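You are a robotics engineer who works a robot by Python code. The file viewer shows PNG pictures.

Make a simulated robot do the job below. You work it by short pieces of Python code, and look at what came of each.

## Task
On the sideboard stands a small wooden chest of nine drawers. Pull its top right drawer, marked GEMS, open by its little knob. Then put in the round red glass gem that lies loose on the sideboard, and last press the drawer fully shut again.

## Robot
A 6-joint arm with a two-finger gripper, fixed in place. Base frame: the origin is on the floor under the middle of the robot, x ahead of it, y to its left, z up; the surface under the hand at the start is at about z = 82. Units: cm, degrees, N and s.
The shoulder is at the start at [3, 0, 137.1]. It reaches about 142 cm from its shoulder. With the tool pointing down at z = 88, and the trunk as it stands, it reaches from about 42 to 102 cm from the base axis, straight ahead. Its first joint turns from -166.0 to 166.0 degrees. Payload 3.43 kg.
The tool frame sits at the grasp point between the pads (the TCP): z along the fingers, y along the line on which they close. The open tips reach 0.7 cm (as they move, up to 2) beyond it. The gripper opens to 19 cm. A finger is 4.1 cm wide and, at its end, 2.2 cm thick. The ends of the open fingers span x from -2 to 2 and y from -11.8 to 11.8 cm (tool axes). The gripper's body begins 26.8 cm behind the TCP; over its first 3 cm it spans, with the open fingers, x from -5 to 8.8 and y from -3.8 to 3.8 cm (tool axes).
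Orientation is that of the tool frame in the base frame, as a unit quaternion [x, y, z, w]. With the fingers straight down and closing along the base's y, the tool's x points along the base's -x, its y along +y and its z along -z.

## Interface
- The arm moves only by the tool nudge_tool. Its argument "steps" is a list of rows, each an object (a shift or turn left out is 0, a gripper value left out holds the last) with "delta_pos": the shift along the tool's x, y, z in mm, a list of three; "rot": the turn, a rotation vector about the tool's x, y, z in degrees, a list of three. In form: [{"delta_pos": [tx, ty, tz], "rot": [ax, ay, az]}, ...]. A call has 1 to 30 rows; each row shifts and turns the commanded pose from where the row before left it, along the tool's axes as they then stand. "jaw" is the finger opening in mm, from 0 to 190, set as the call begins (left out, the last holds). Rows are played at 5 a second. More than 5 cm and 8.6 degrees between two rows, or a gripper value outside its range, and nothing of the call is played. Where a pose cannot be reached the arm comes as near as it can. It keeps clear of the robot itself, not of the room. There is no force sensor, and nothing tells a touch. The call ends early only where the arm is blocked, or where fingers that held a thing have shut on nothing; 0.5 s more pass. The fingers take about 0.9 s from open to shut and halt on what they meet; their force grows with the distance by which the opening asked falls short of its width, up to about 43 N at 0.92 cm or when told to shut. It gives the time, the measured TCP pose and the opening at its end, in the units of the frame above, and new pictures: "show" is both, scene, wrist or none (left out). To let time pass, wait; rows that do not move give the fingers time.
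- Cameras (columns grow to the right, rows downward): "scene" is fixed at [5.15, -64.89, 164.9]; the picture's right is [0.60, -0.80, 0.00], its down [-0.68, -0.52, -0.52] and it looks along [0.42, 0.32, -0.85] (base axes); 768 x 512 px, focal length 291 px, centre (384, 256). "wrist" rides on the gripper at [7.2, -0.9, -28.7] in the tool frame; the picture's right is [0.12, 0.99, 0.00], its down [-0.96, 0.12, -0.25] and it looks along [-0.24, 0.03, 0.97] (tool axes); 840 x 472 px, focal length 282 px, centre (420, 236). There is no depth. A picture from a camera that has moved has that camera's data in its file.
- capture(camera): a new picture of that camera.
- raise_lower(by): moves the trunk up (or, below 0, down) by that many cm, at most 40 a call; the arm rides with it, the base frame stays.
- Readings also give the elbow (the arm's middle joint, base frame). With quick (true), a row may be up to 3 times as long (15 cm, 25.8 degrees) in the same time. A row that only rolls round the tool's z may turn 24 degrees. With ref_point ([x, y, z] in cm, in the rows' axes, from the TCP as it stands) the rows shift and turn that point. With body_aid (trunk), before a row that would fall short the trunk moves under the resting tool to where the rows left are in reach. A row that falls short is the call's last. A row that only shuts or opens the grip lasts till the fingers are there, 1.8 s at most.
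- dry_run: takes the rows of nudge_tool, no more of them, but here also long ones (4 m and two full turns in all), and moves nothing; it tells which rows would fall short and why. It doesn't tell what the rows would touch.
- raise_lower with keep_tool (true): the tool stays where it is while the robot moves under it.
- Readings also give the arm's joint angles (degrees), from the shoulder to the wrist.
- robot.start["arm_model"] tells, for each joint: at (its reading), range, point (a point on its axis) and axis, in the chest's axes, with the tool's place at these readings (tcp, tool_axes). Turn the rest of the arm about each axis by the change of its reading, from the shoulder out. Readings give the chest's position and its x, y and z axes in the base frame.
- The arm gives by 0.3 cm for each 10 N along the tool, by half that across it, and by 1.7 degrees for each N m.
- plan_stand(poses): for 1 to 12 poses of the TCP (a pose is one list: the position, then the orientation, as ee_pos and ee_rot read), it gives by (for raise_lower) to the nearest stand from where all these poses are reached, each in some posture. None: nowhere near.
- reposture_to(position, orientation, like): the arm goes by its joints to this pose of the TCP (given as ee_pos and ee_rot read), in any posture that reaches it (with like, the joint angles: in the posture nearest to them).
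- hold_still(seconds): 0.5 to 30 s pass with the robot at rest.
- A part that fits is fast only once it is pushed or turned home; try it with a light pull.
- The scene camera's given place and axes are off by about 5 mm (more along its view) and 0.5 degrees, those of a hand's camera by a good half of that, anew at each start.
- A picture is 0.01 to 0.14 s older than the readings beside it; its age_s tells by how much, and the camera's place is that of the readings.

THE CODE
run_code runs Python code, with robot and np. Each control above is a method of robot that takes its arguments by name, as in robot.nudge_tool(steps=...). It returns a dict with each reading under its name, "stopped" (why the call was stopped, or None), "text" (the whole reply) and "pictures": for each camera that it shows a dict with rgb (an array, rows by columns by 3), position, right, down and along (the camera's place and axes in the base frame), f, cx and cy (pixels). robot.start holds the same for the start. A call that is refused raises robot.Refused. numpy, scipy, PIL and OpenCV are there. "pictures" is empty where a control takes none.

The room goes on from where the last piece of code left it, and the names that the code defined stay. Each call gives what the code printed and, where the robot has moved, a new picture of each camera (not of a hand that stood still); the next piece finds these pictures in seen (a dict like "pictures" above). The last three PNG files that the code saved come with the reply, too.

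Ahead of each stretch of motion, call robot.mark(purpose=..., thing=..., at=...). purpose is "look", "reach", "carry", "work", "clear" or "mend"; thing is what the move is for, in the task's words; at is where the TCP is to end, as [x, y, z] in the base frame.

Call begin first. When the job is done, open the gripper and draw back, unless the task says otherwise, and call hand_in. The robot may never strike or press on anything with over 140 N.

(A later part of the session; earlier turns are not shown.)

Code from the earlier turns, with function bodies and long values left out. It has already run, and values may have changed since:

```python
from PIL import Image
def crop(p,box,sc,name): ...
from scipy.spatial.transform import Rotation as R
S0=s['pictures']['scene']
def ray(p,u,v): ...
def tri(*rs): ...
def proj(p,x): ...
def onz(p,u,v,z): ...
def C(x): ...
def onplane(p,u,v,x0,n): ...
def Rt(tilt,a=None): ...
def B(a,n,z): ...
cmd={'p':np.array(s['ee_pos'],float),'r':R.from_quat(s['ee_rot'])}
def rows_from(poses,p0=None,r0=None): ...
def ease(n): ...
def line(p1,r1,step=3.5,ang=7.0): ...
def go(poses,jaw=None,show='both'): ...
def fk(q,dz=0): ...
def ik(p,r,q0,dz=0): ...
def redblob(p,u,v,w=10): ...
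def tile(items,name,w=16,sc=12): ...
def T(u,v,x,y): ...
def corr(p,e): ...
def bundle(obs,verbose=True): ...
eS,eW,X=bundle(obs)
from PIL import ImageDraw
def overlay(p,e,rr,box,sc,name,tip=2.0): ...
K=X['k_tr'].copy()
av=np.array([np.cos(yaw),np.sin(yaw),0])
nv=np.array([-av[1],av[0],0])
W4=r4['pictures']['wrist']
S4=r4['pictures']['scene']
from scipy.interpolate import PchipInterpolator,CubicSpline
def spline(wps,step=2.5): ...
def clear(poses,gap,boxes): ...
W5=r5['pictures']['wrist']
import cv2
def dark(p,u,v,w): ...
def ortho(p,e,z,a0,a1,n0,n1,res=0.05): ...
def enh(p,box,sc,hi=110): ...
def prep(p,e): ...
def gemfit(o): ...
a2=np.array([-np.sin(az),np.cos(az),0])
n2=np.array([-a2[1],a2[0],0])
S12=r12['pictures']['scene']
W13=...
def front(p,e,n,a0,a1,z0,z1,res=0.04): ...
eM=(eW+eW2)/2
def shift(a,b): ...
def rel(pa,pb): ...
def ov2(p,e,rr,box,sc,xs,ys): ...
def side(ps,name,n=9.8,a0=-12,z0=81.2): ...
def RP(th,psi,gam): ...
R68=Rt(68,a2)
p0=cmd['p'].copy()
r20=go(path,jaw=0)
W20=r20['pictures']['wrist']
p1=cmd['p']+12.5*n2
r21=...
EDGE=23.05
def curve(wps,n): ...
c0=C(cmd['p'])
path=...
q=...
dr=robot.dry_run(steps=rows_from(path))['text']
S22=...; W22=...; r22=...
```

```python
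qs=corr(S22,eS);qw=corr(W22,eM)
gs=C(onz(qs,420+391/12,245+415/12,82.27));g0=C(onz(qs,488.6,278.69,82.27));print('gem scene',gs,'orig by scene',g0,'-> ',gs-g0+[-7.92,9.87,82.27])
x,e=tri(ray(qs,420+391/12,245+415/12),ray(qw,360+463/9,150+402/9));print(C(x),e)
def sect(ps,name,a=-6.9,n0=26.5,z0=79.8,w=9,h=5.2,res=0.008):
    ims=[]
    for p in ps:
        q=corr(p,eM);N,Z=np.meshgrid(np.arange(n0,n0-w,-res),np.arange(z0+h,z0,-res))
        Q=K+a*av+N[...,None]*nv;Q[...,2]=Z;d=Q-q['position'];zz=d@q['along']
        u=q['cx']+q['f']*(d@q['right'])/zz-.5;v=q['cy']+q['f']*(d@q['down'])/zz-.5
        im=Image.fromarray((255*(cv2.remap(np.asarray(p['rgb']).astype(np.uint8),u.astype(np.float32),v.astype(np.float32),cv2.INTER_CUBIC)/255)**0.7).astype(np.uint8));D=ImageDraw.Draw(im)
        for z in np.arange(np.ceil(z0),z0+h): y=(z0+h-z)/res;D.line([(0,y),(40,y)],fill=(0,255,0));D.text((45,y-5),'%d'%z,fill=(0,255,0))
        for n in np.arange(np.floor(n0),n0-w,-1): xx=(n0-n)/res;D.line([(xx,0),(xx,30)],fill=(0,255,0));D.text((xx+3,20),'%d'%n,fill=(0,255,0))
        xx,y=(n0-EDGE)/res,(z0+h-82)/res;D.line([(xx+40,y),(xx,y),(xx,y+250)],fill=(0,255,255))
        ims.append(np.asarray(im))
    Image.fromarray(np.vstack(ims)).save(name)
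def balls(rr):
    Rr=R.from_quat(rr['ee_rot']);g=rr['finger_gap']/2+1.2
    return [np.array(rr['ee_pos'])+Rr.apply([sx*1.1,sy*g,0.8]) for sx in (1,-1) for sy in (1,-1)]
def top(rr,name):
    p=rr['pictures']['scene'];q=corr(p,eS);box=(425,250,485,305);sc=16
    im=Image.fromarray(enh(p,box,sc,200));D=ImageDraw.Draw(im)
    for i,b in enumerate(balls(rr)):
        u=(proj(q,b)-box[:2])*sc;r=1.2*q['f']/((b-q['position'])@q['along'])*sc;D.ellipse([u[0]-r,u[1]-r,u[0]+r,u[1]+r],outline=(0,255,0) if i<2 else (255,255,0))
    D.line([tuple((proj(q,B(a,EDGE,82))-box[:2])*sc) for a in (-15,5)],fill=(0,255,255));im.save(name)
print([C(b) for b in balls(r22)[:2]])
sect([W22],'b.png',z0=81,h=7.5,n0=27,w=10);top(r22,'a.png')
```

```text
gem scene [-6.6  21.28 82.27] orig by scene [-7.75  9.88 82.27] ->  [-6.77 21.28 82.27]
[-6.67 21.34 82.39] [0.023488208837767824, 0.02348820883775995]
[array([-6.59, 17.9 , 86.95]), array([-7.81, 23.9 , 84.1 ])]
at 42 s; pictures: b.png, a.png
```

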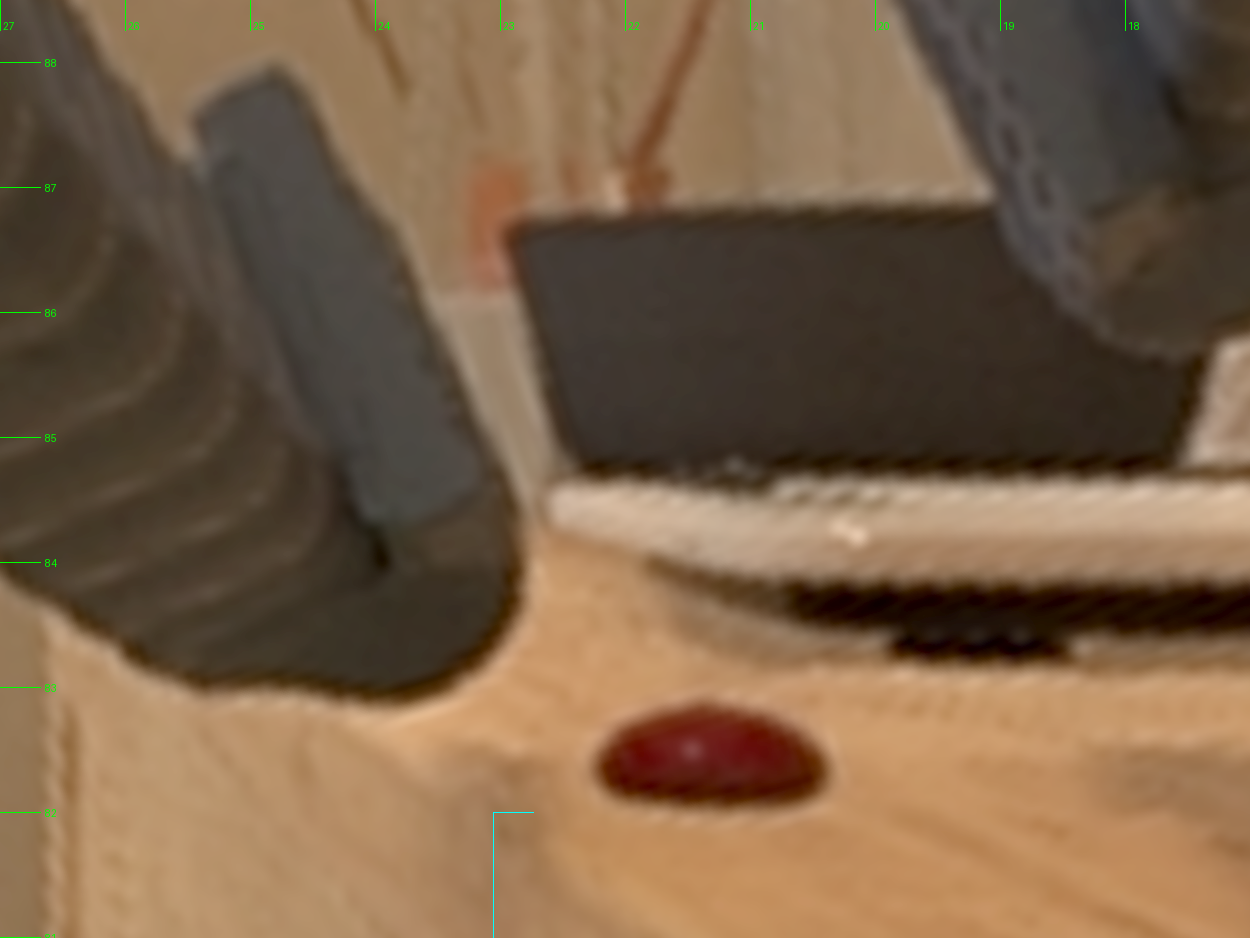

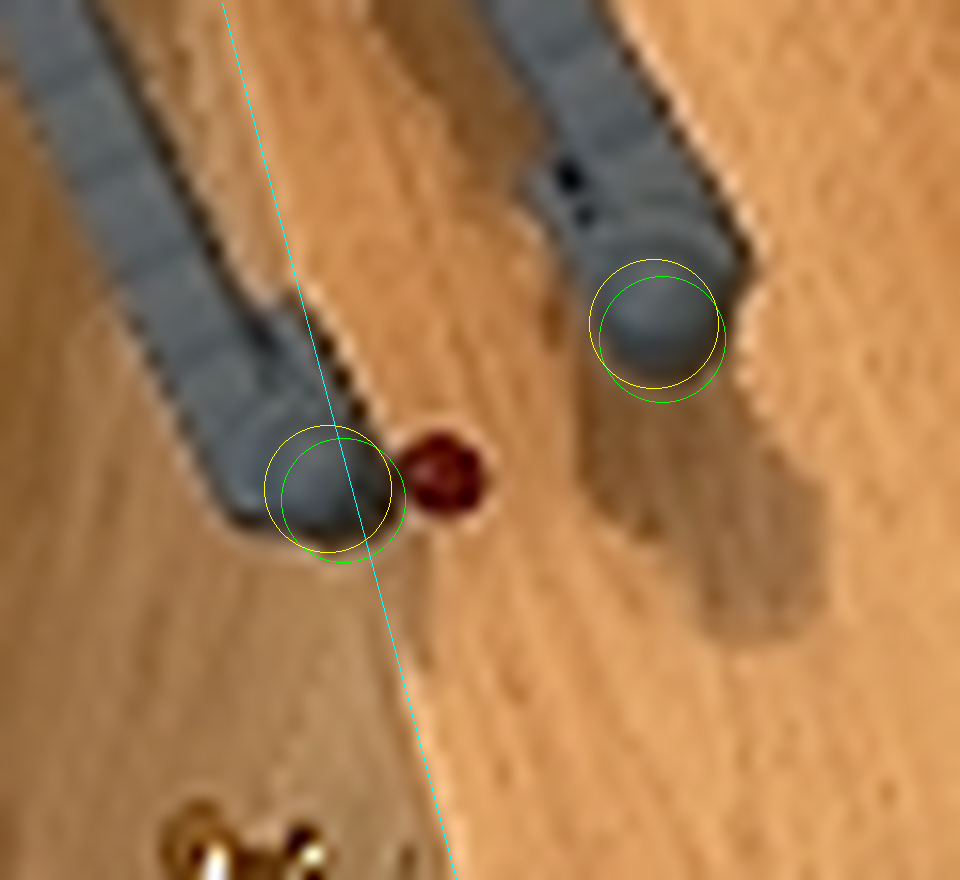

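```python
TH,PS,GA=81,27,11
RE=RP(TH,PS,GA);g_=np.radians(GA)
zh=-np.cos(g_)*av-np.sin(g_)*nv;oh=-np.sin(g_)*av+np.cos(g_)*nv
gem=B(-6.92,21.3,82.27)
def poseE(nmid,zin,gap,b=0.6):
    M=gem+b*zh;M=M+oh*(nmid-C(M)[1])/np.cos(g_);M[2]=zin-(gap/2+1.2)*np.sin(np.radians(PS))
    return M-RE.apply([1.1,0,0.8])
p1=poseE(21.85,83.3,3.8);print(C(p1),C(cmd['p']))
p0,r0=cmd['p'].copy(),cmd['r'];rv=(r0.inv()*RE).as_rotvec();path=[]
for u in ease(10):
    w=min(1,u/0.5);w=w*(2-w);x=p0+(p1-p0)*w;x[2]=p0[2]+(p1[2]-p0[2])*u**1.4;r=r0*R.from_rotvec(rv*w);path.append((x,r))
    print(C(x+r.apply([1.1,-3.1,.8])),C(x+r.apply([1.1,3.1,.8])),C(x+r.apply([8.9,0.9,-26.8])))
print(robot.dry_run(steps=rows_from(path))['text'])
```

```text
[-7.14 22.51 82.97] [-6.9 21.6 86.6]
[-7.96 23.88 84.1 ] [-6.82 18.39 86.76] [20.96 25.28 83.85]
[-8.03 24.11 83.93] [-6.92 18.64 86.63] [20.9  25.19 83.35]
[-8.1  24.34 83.63] [-7.01 18.89 86.39] [20.84 25.09 82.74]
[-8.15 24.5  83.23] [-7.09 19.07 86.03] [20.79 25.02 82.11]
[-8.17 24.56 82.74] [-7.11 19.14 85.55] [20.77 24.99 81.54]
[-8.17 24.56 82.2 ] [-7.11 19.14 85.01] [20.77 24.99 81.  ]
[-8.17 24.56 81.65] [-7.11 19.14 84.46] [20.77 24.99 80.45]
[-8.17 24.56 81.14] [-7.11 19.14 83.96] [20.77 24.99 79.94]
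[-8.17 24.56 80.73] [-7.11 19.14 83.55] [20.77 24.99 79.53]
[-8.17 24.56 80.49] [-7.11 19.14 83.3 ] [20.77 24.99 79.28]
every row is in reach
at 42 s; pictures: scene, wrist
```

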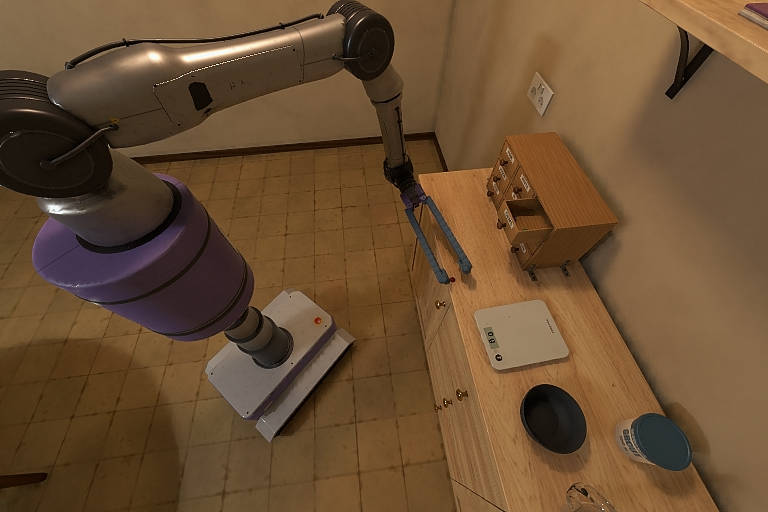

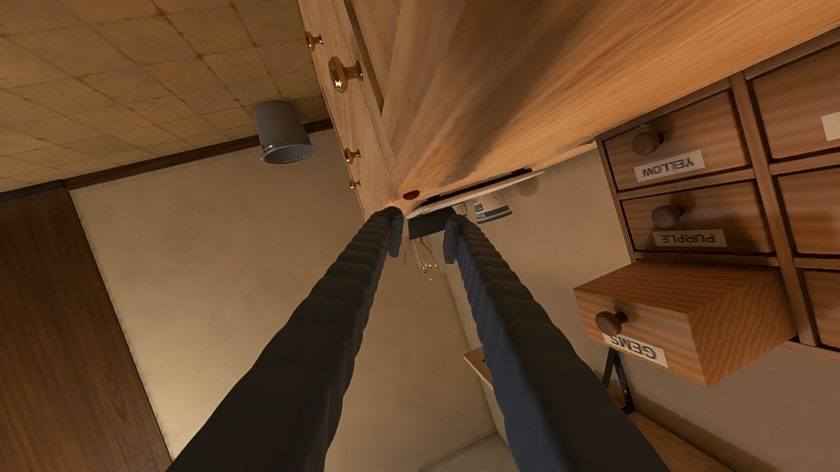

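```python
r23=go(path,jaw=40)
print([C(b) for b in balls(r23)[:2]])
sect([r23['pictures']['wrist']],'b.png',z0=79,h=7.5,n0=27,w=10);top(r23,'a.png')
```

```text
time_s: 44.8
ee_pos: [49.83, -55.12, 83.03]
ee_rot: [0.724, 0.212, -0.475, 0.453]
finger_gap: 3.96
joint angles: [16.2, 92.4, 0.0, 75.5, 105.3, -85.0, 15.7]
elbow: [57.12, -15.88, 130.16]
joints allow a turn about the tool's z of: [150.0, -180.0]
trunk travel left (down, up): [-34.8, 9.2]
chest position: [0.22, 0.05, 136.95]
chest axes: [[1.0, 0.0, -0.0011], [0.0, 1.0, 0.0], [0.0011, 0.0, 1.0]]
stopped None err [0.07 0.04 0.06] [-0.03 -0.06  0.03] chest frame [-7.06 22.49 83.03]
[array([-7.02, 19.05, 83.4 ]), array([-8.1 , 24.61, 80.51])]
at 45 s; pictures: scene, wrist, b.png, a.png
```

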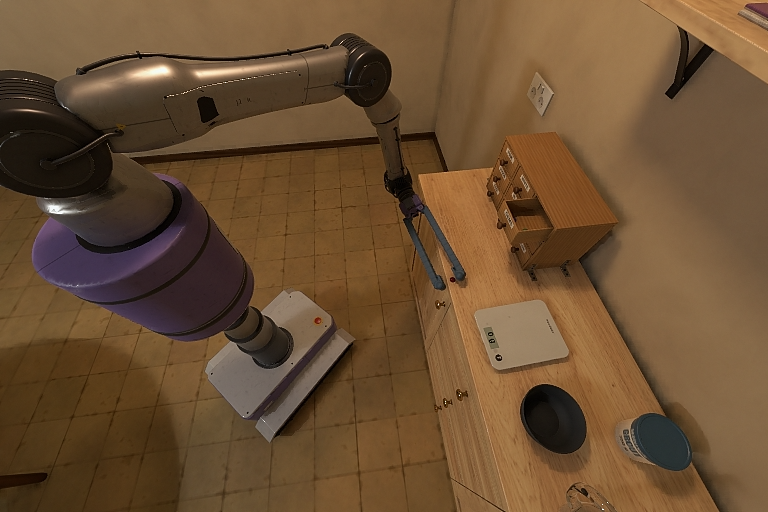

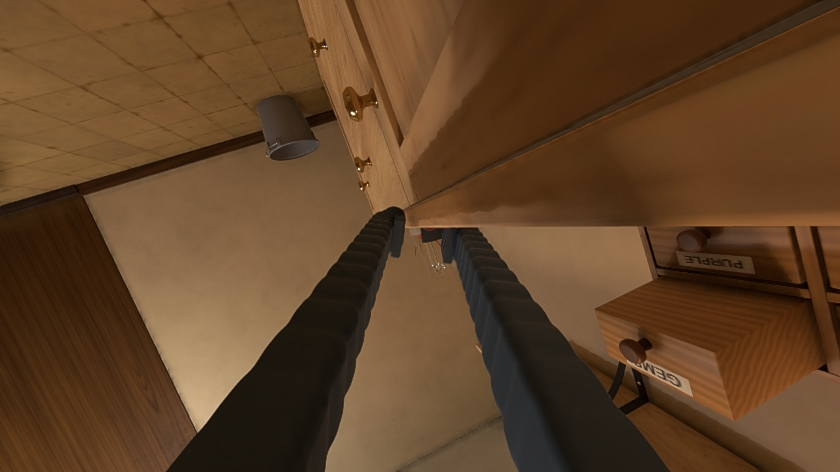

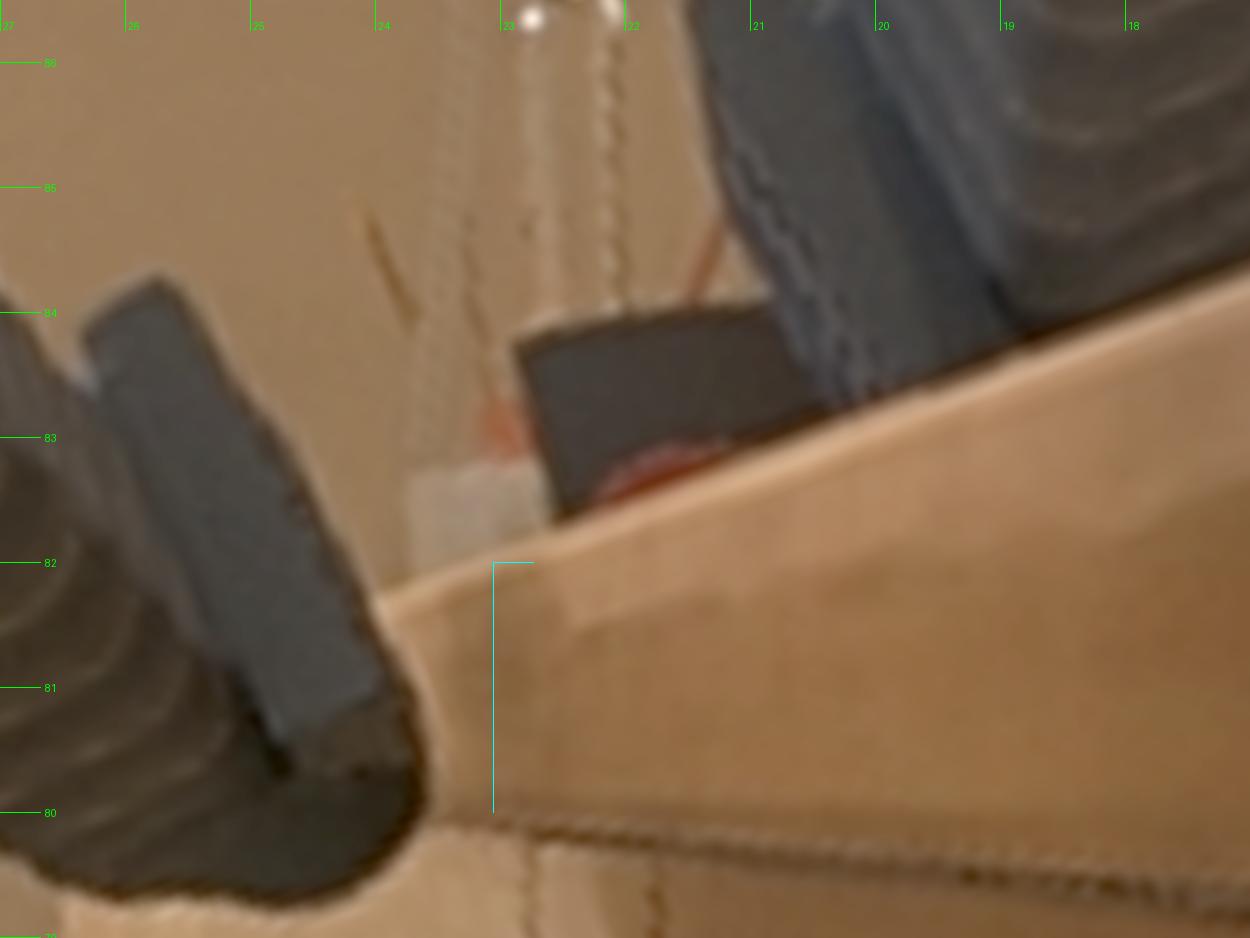

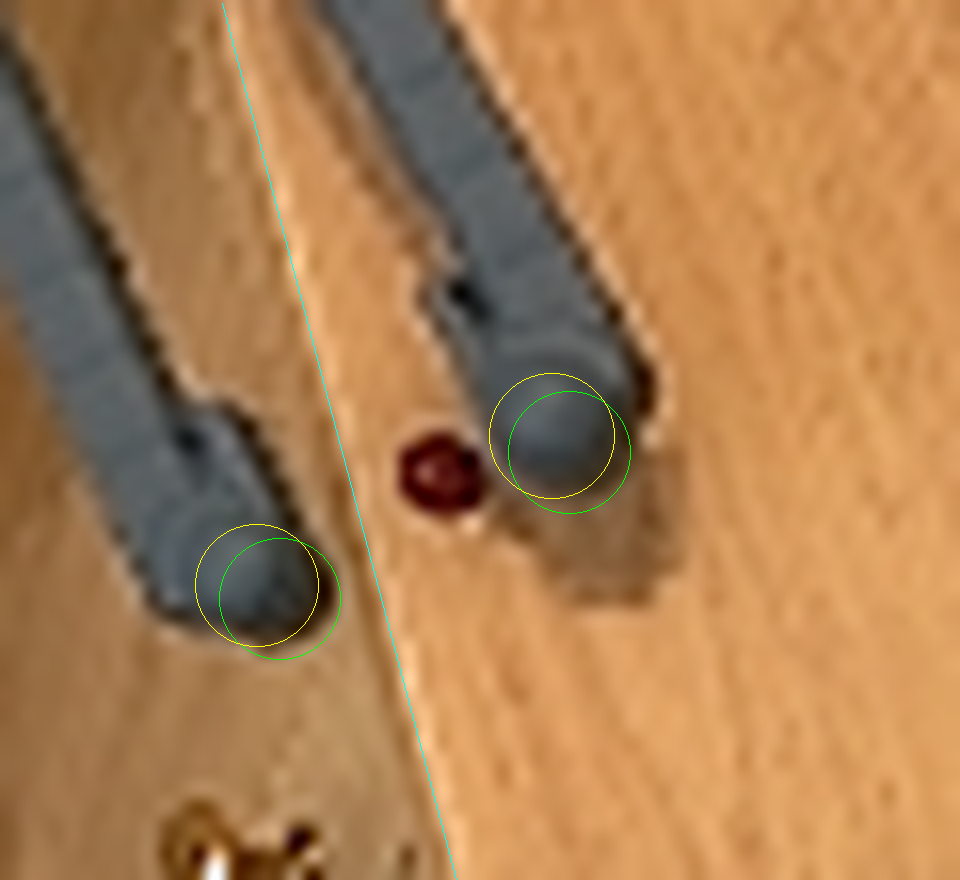

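```python
go(line(poseE(22.5,83.4,4.0,b=0.85),RE,step=0.3),show='none')
go(line(poseE(22.5,83.38,3.1,b=0.85),RE,step=0.3),jaw=31,show='none')
r24=go(line(poseE(22.5,83.33,2.3,b=0.85),RE,step=0.3),jaw=23)
print([C(b) for b in balls(r24)[:2]])
sect([r24['pictures']['wrist']],'b.png',a=-7.1,z0=79,h=7.5,n0=27,w=10);top(r24,'a.png')
```

```text
time_s: 46.0
ee_pos: [49.05, -54.92, 83.11]
ee_rot: [0.725, 0.211, -0.474, 0.452]
finger_gap: 3.96
joint angles: [16.2, 92.0, 0.0, 77.1, 105.1, -84.6, 16.8]
elbow: [57.43, -15.8, 130.65]
joints allow a turn about the tool's z of: [150.0, -190.0]
trunk travel left (down, up): [-34.8, 9.2]
chest position: [0.2, 0.03, 136.95]
chest axes: [[1.0, 0.0, -0.001], [0.0, 1.0, 0.0001], [0.001, -0.0001, 1.0]]
stopped None err [0.02 0.05 0.08] [0.14 0.05 0.14] chest frame [-7.47 23.18 83.11]
time_s: 46.8
ee_pos: [49.09, -54.91, 83.33]
ee_rot: [0.725, 0.211, -0.474, 0.452]
finger_gap: 3.05
joint angles: [16.2, 91.8, 0.0, 77.2, 105.2, -84.7, 16.7]
elbow: [57.72, -16.13, 130.71]
joints allow a turn about the tool's z of: [150.0, -190.0]
trunk travel left (down, up): [-34.8, 9.2]
chest position: [0.22, 0.04, 136.95]
chest axes: [[1.0, 0.0, -0.0011], [0.0, 1.0, 0.0001], [0.0011, -0.0001, 1.0]]
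stopped None err [0.06 0.06 0.12] [0.14 0.05 0.14] chest frame [-7.43 23.16 83.33]
time_s: 47.6
ee_pos: [49.17, -55.01, 83.35]
ee_rot: [0.725, 0.211, -0.474, 0.452]
finger_gap: 2.28
joint angles: [16.2, 91.8, 0.0, 77.2, 105.2, -84.7, 16.6]
elbow: [57.65, -15.98, 130.61]
joints allow a turn about the tool's z of: [150.0, -190.0]
trunk travel left (down, up): [-34.8, 9.2]
chest position: [0.21, 0.03, 136.95]
chest axes: [[1.0, 0.0, -0.0011], [0.0, 1.0, 0.0001], [0.0011, -0.0001, 1.0]]
stopped None err [ 0.14 -0.04  0.01] [0.14 0.05 0.14] chest frame [-7.45 23.03 83.35]
[array([-7.55, 20.33, 83.34]), array([-8.34, 24.42, 81.2 ])]
at 48 s; pictures: scene, wrist, b.png, a.png
```

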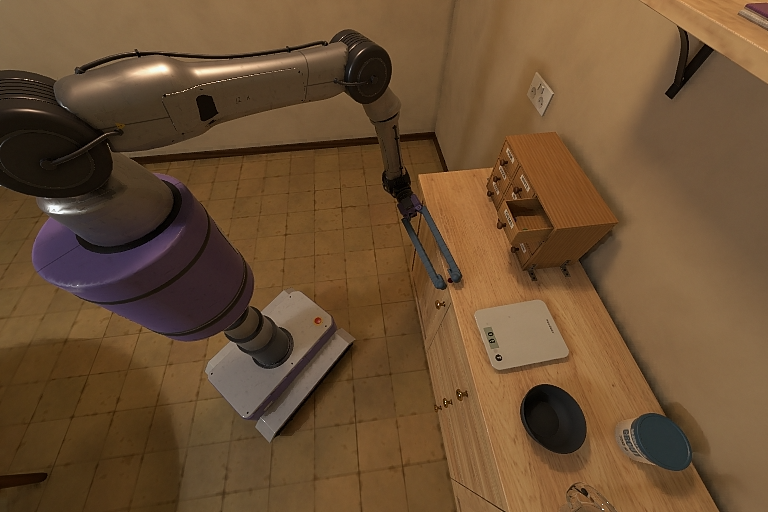

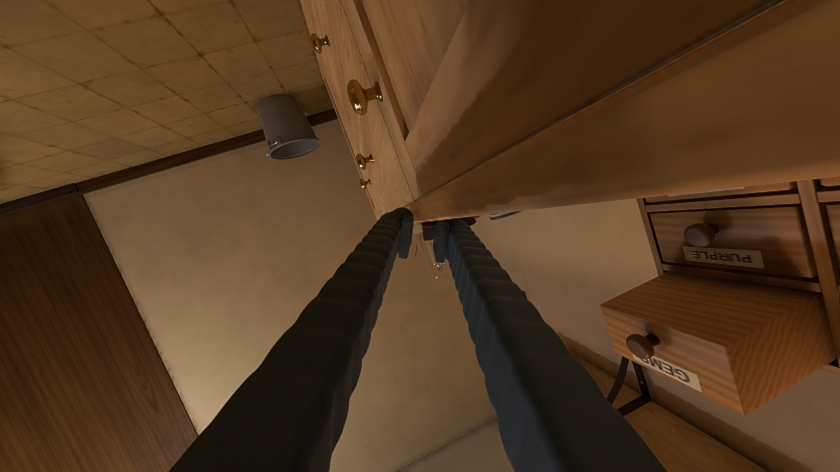

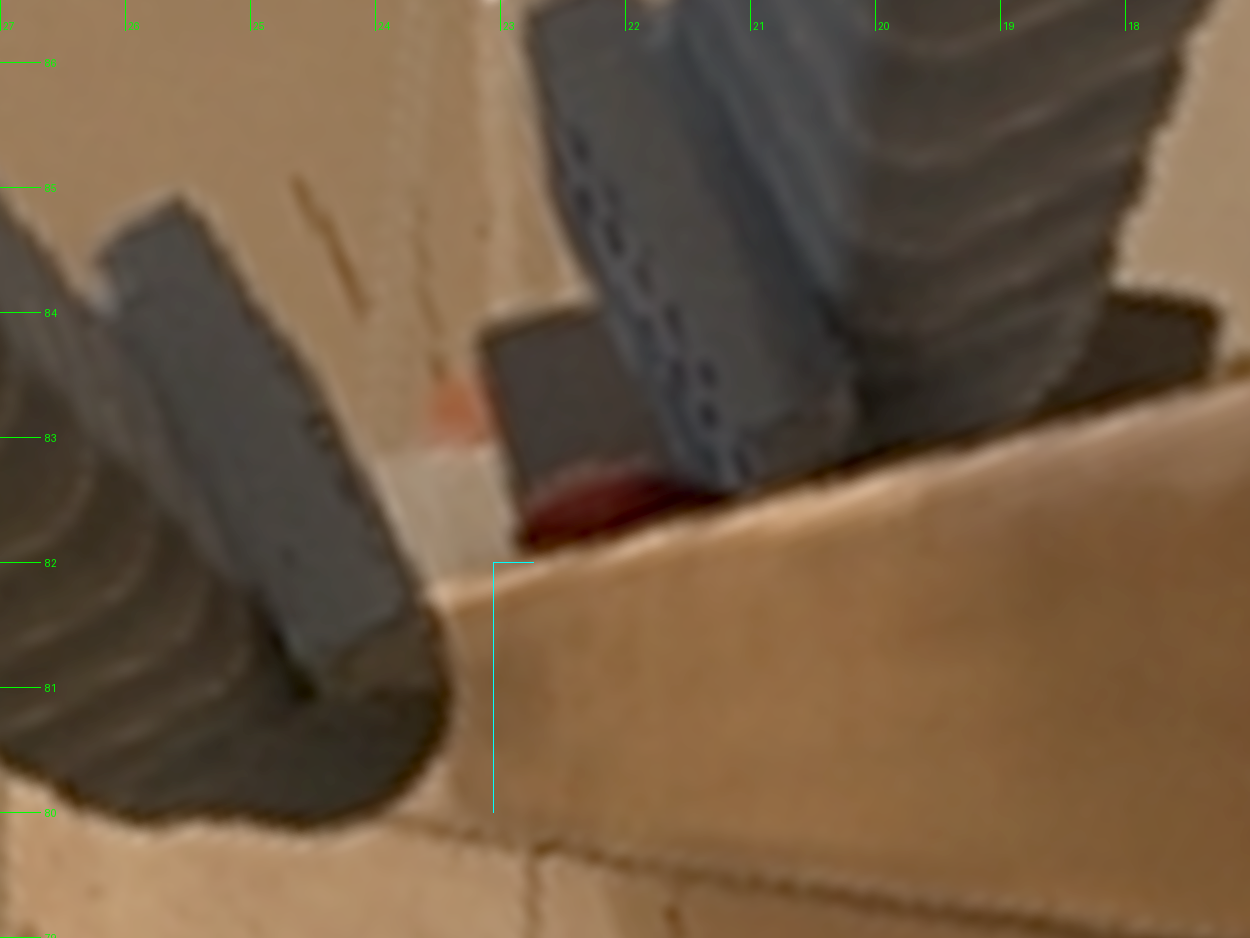

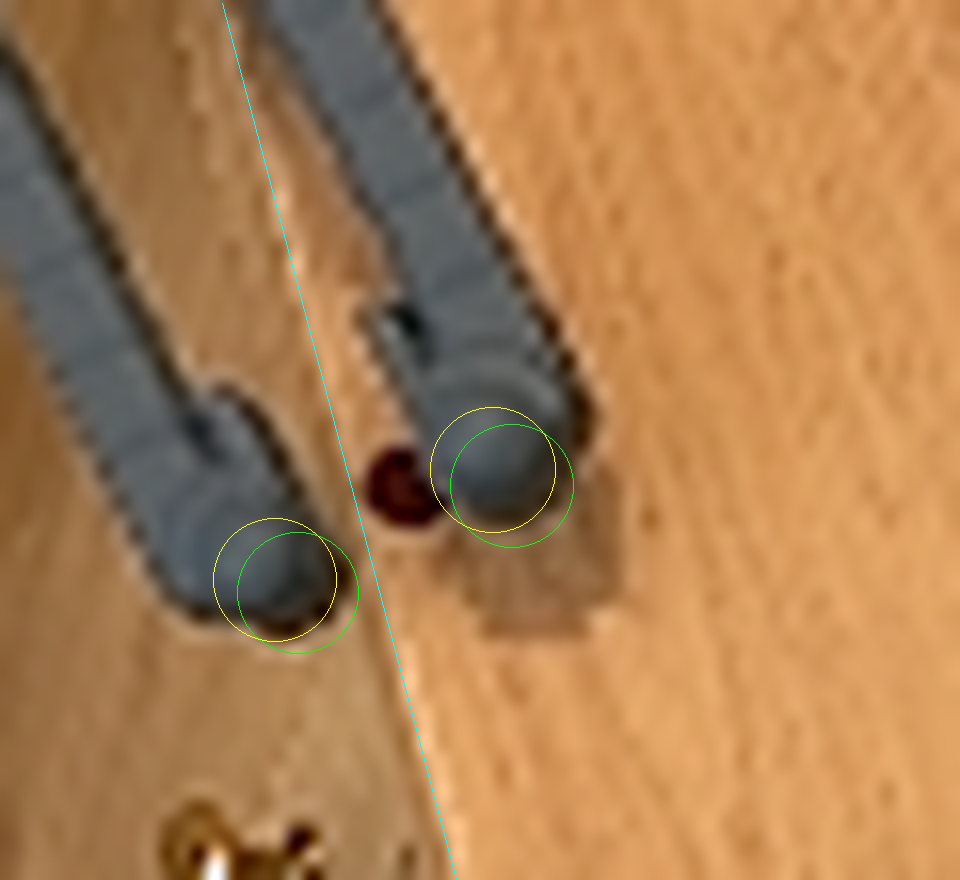

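```python
p=cmd['p']+0.15*oh
r25=go([(p,RE),(p,RE),(p,RE)],jaw=11)
print([C(b) for b in balls(r25)[:2]])
sect([r25['pictures']['wrist']],'b.png',a=-7.2,z0=79,h=7.5,n0=27,w=10);top(r25,'a.png')
```

```text
time_s: 48.3
ee_pos: [48.94, -54.78, 83.49]
ee_rot: [0.724, 0.212, -0.475, 0.453]
finger_gap: 1.36
joint angles: [16.1, 91.7, 0.0, 77.7, 105.1, -84.7, 17.1]
elbow: [57.39, -15.74, 130.69]
joints allow a turn about the tool's z of: [150.0, -190.0]
trunk travel left (down, up): [-34.8, 9.2]
chest position: [0.19, 0.06, 136.96]
chest axes: [[1.0, 0.0, -0.001], [0.0, 1.0, -0.0001], [0.001, 0.0001, 1.0]]
stopped None err [0.03 0.11 0.15] [-0.03 -0.06  0.03] chest frame [-7.45 23.36 83.49]
[array([-7.63, 21.06, 83.27]), array([-8.27, 24.34, 81.56])]
at 48 s; pictures: scene, wrist, b.png, a.png
```

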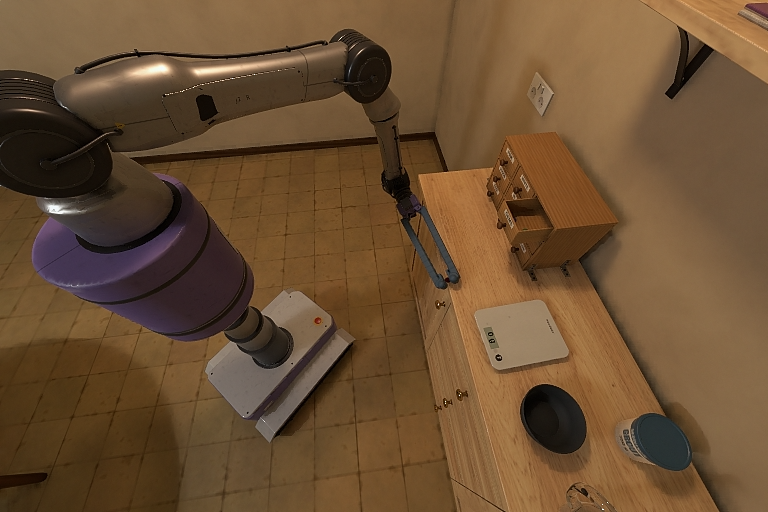

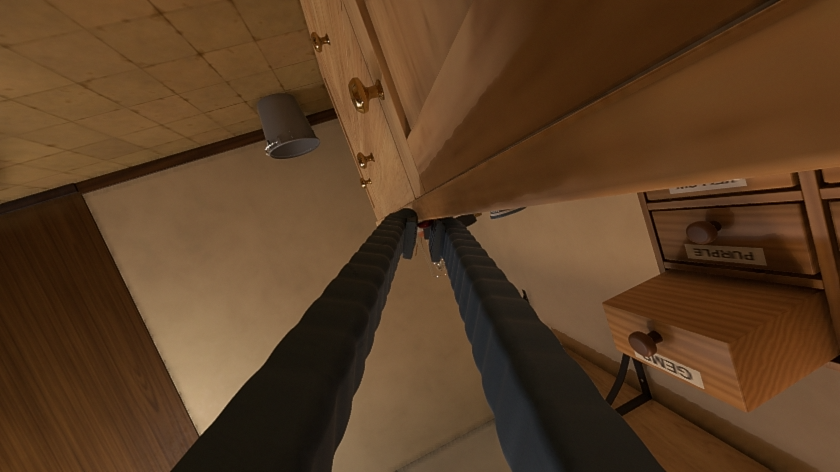

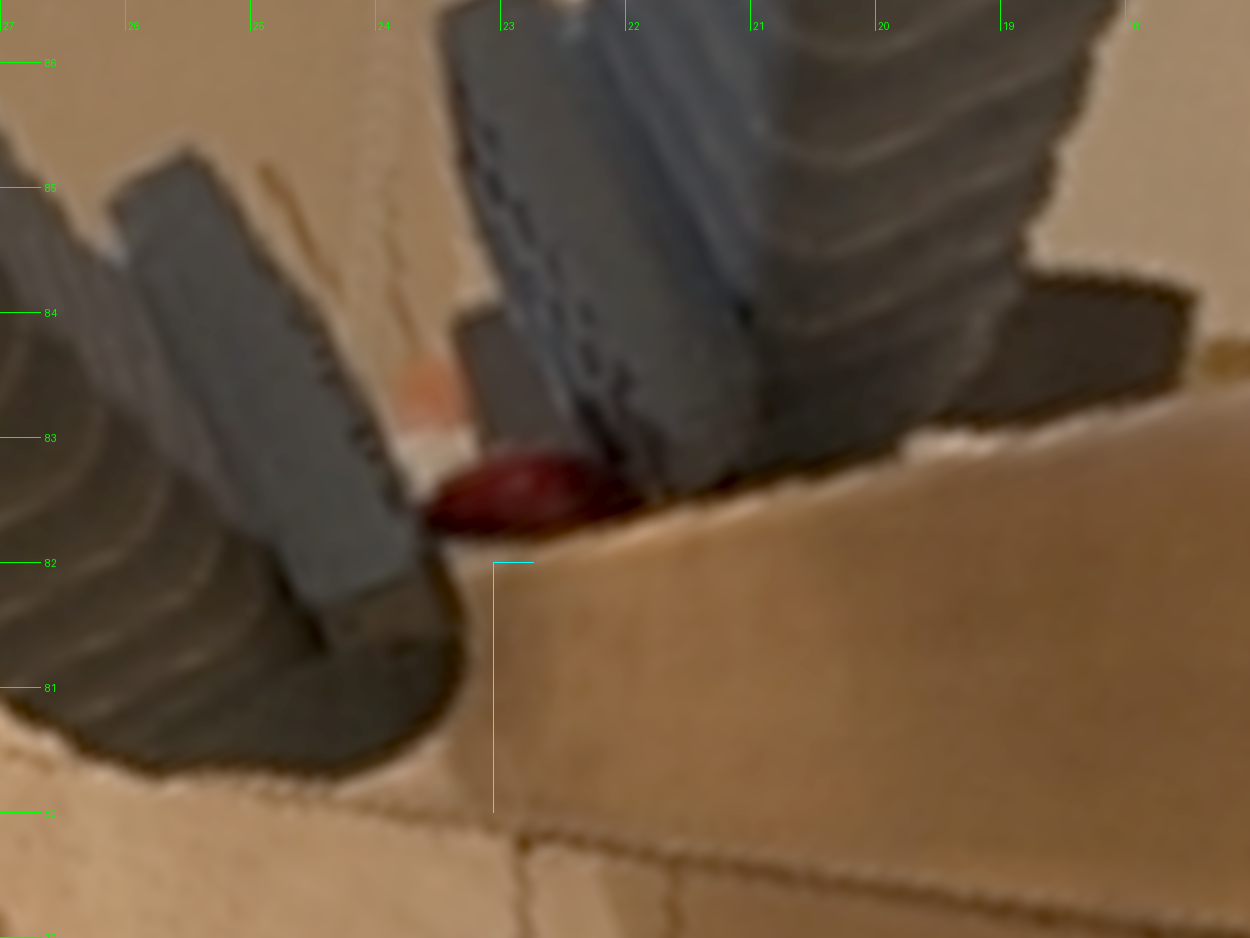

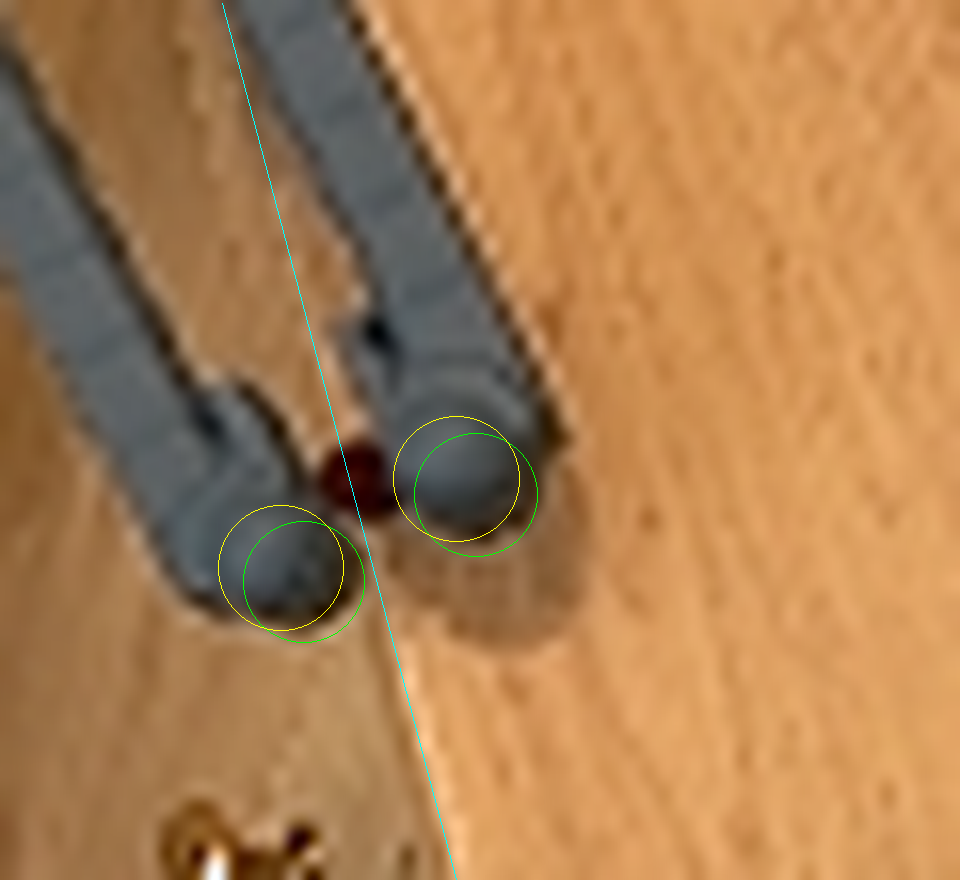

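```python
ib=np.array([1.1,1.88,0.8]);c0=C(cmd['p']+cmd['r'].apply(ib));print(c0)
path=[(x-r.apply(ib),r) for x,r in curve([(0,*c0,81,27,11),(0.35,c0[0],c0[1]-0.22,83.4,80,14,13),(0.6,c0[0]+0.1,20.2,83.65,77,3,18),(1,c0[0]+0.6,16.5,84.0,68,0,32)],12)]
for x,r in path: print(C(x+r.apply([1.1,-1.88,.8])),C(x+r.apply([8.9,0.9,-26.8])),C(x+r.apply([3.5,3.8,-26.8])))
dr=robot.dry_run(steps=rows_from(path))['text'];print(dr)
ok=all(C(x+r.apply(l))[1]>EDGE+1.2 or C(x+r.apply(l))[2]>83.5 for x,r in path for l in ([8.9,0.9,-26.8],[3.5,3.8,-26.8]));print(ok)
if ok and dr.startswith('every row'):
    robot.mark(purpose='carry',thing='round red glass gem',at=B(0,2.5,99).tolist())
    r26=go(path)
    W26=r26['pictures']['wrist']
    Image.fromarray(np.hstack([enh(p,(400,200,450,265),12,170) for p in (r25['pictures']['wrist'],W26)])).save('b.png')
    crop(r26['pictures']['scene'],(430,245,500,315),12,'a.png')
```

```text
[-7.73 21.   83.12]
[-8.38 24.32 81.51] [20.34 25.88 79.67] [19.57 25.42 85.74]
[-8.4  24.36 81.69] [20.3  26.1  79.74] [19.56 25.41 85.79]
[-8.44 24.38 81.94] [20.23 26.48 79.89] [19.54 25.47 85.9 ]
[-8.5  24.37 82.26] [20.11 27.03 80.14] [19.49 25.62 86.07]
[-8.58 24.31 82.64] [19.95 27.73 80.52] [19.42 25.85 86.33]
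[-8.69 24.11 83.13] [19.67 28.89 81.32] [19.25 26.39 86.9 ]
[-8.8  23.72 83.47] [19.3  30.02 82.31] [18.95 27.13 87.71]
[-8.9  23.04 83.66] [18.83 30.88 83.38] [18.52 27.8  88.68]
[-8.98 22.11 83.8 ] [18.24 31.52 84.53] [17.97 28.28 89.73]
[-9.05 21.12 83.9 ] [17.59 31.98 85.62] [17.35 28.61 90.74]
[-9.09 20.26 83.97] [16.97 32.28 86.53] [16.77 28.81 91.57]
[-9.12 19.69 84.  ] [16.53 32.44 87.11] [16.35 28.91 92.11]
every row is in reach
True
time_s: 51.2
ee_pos: [52.31, -58.73, 85.44]
ee_rot: [0.651, 0.515, -0.439, 0.346]
finger_gap: 1.3
joint angles: [20.1, 78.4, 0.0, 100.7, 83.6, -67.9, -1.0]
elbow: [56.31, -19.44, 143.88]
joints allow a turn about the tool's z of: [170.0, -170.0]
trunk travel left (down, up): [-34.8, 9.2]
chest position: [0.21, 0.03, 136.95]
chest axes: [[1.0, 0.0, -0.0011], [0.0, 1.0, 0.0001], [0.0011, -0.0001, 1.0]]
stopped None err [ 0.06 -0.06  0.12] [ 0.24  0.09 -0.01] chest frame [-7.84 18.18 85.44]
at 51 s; pictures: scene, wrist, b.png, a.png
```

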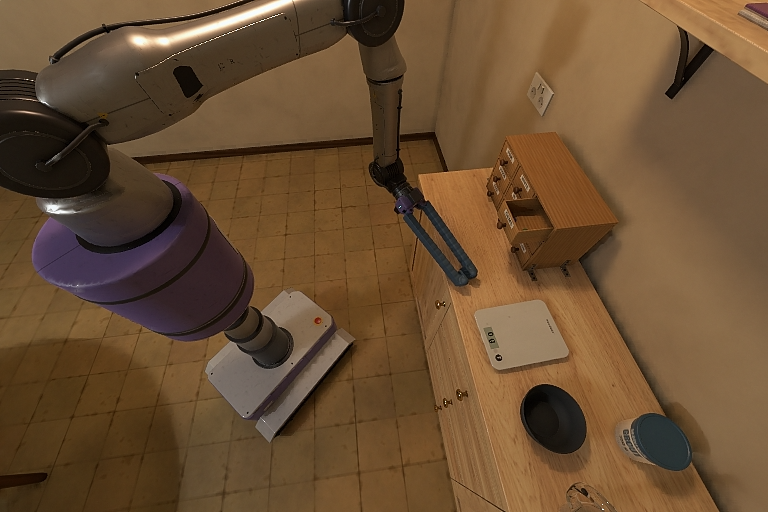

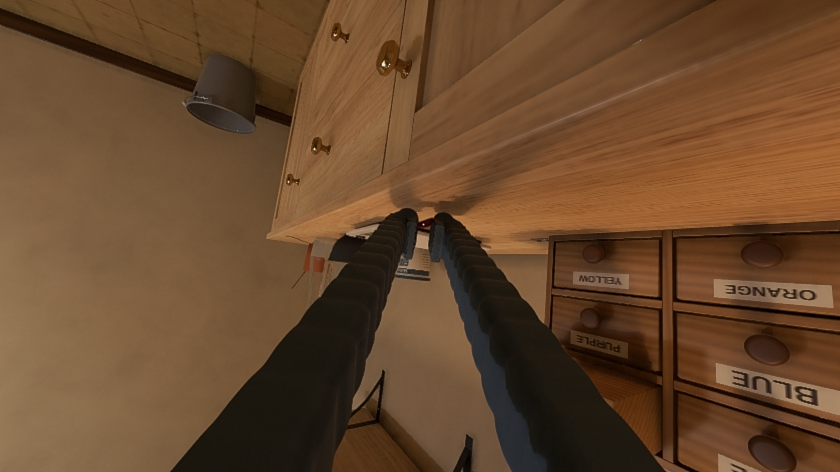

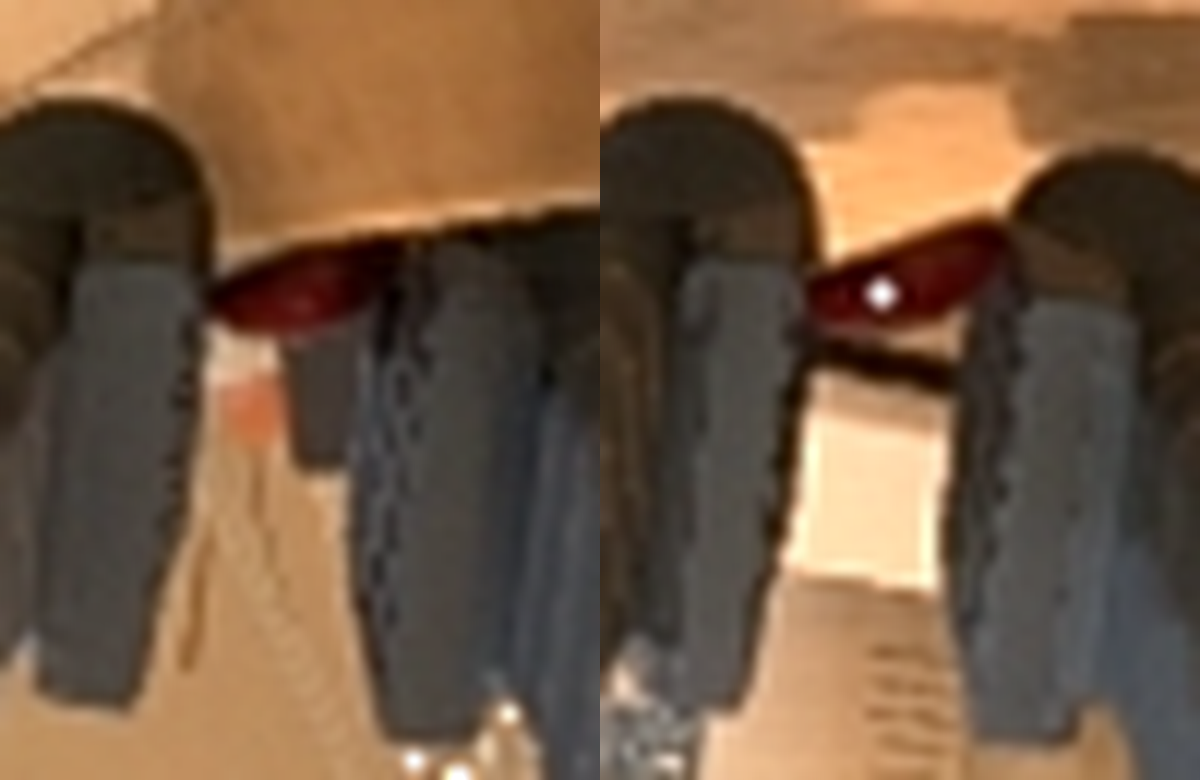

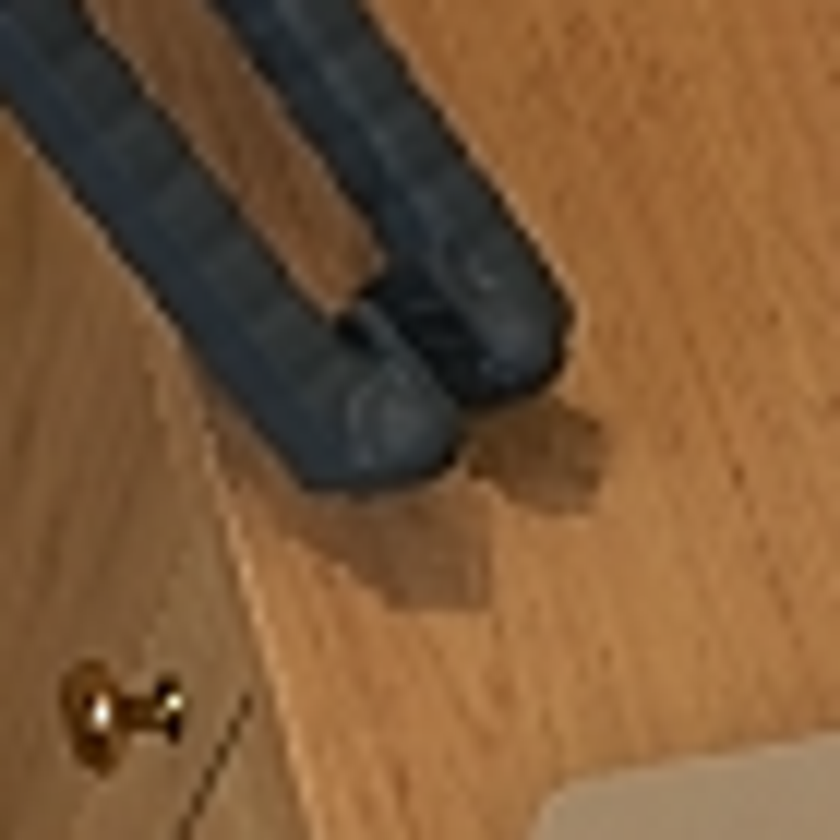

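```python
def grid(p,e,n,a0,a1,z0,z1,res):
    im=Image.fromarray((255*(front(p,e,n,a0,a1,z0,z1,res)/255)**0.7).astype(np.uint8));D=ImageDraw.Draw(im)
    for z in range(int(z0)+1,int(z1)): y=(z1-z)/res;D.line([(0,y),(25,y)],fill=(0,255,0));D.text((28,y-5),str(z),fill=(0,255,0))
    for a in range(int(a0)+1,int(a1)): x=(a-a0)/res;D.line([(x,0),(x,15)],fill=(0,255,0));D.text((x+2,15),str(a),fill=(0,255,0))
    return np.asarray(im)
Image.fromarray(np.vstack([np.hstack([grid(p,eM,7.8,-9,7,94,107,0.025) for p in (W13,W20)]),np.hstack([grid(p,eM,-1.75,18,34,94,107,0.025) for p in (W13,W20)])])).save('a.png')
o=ortho(S12,eS,96.8,-8,8,-6,10,0.02);im=Image.fromarray((255*(o/255)**0.6).astype(np.uint8));D=ImageDraw.Draw(im)
for k in range(-7,8): D.line([((k+8)*50,0),((k+8)*50,15)],fill=(0,255,0));D.text(((k+8)*50,16),str(k),fill=(0,255,0));D.line([(0,(k+8)*50),(15,(k+8)*50)],fill=(0,255,0));D.text((17,(k+8)*50),str(k+2),fill=(0,255,0))
im.save('b.png')
x,e=tri(ray(corr(W4,eM),320+393/5,140+705/5),ray(corr(W5,eM),481,373),ray(corr(S4,eS),460+458/7,170+430/7));print('green',C(x),e)
print('shelf at wall',C(onplane(corr(W13,eM),120,402,B(0,-21.6,0),nv)),C(onplane(corr(W13,eM),340,440,B(0,-21.6,0),nv)))
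for z in (143,145,147): print(C(onz(corr(S0,eS),700,40,z)))
```

```text
green [-2.06  2.28 98.39] [0.06393079680905765, 0.06113291099537754, 0.03738269911034249]
shelf at wall [-83.36 -21.6  144.72] [-23.89 -21.6  145.17]
[  1.7   -9.69 143.  ]
[ -2.62  -4.51 145.  ]
[ -6.94   0.67 147.  ]
at 51 s; pictures: a.png, b.png
```

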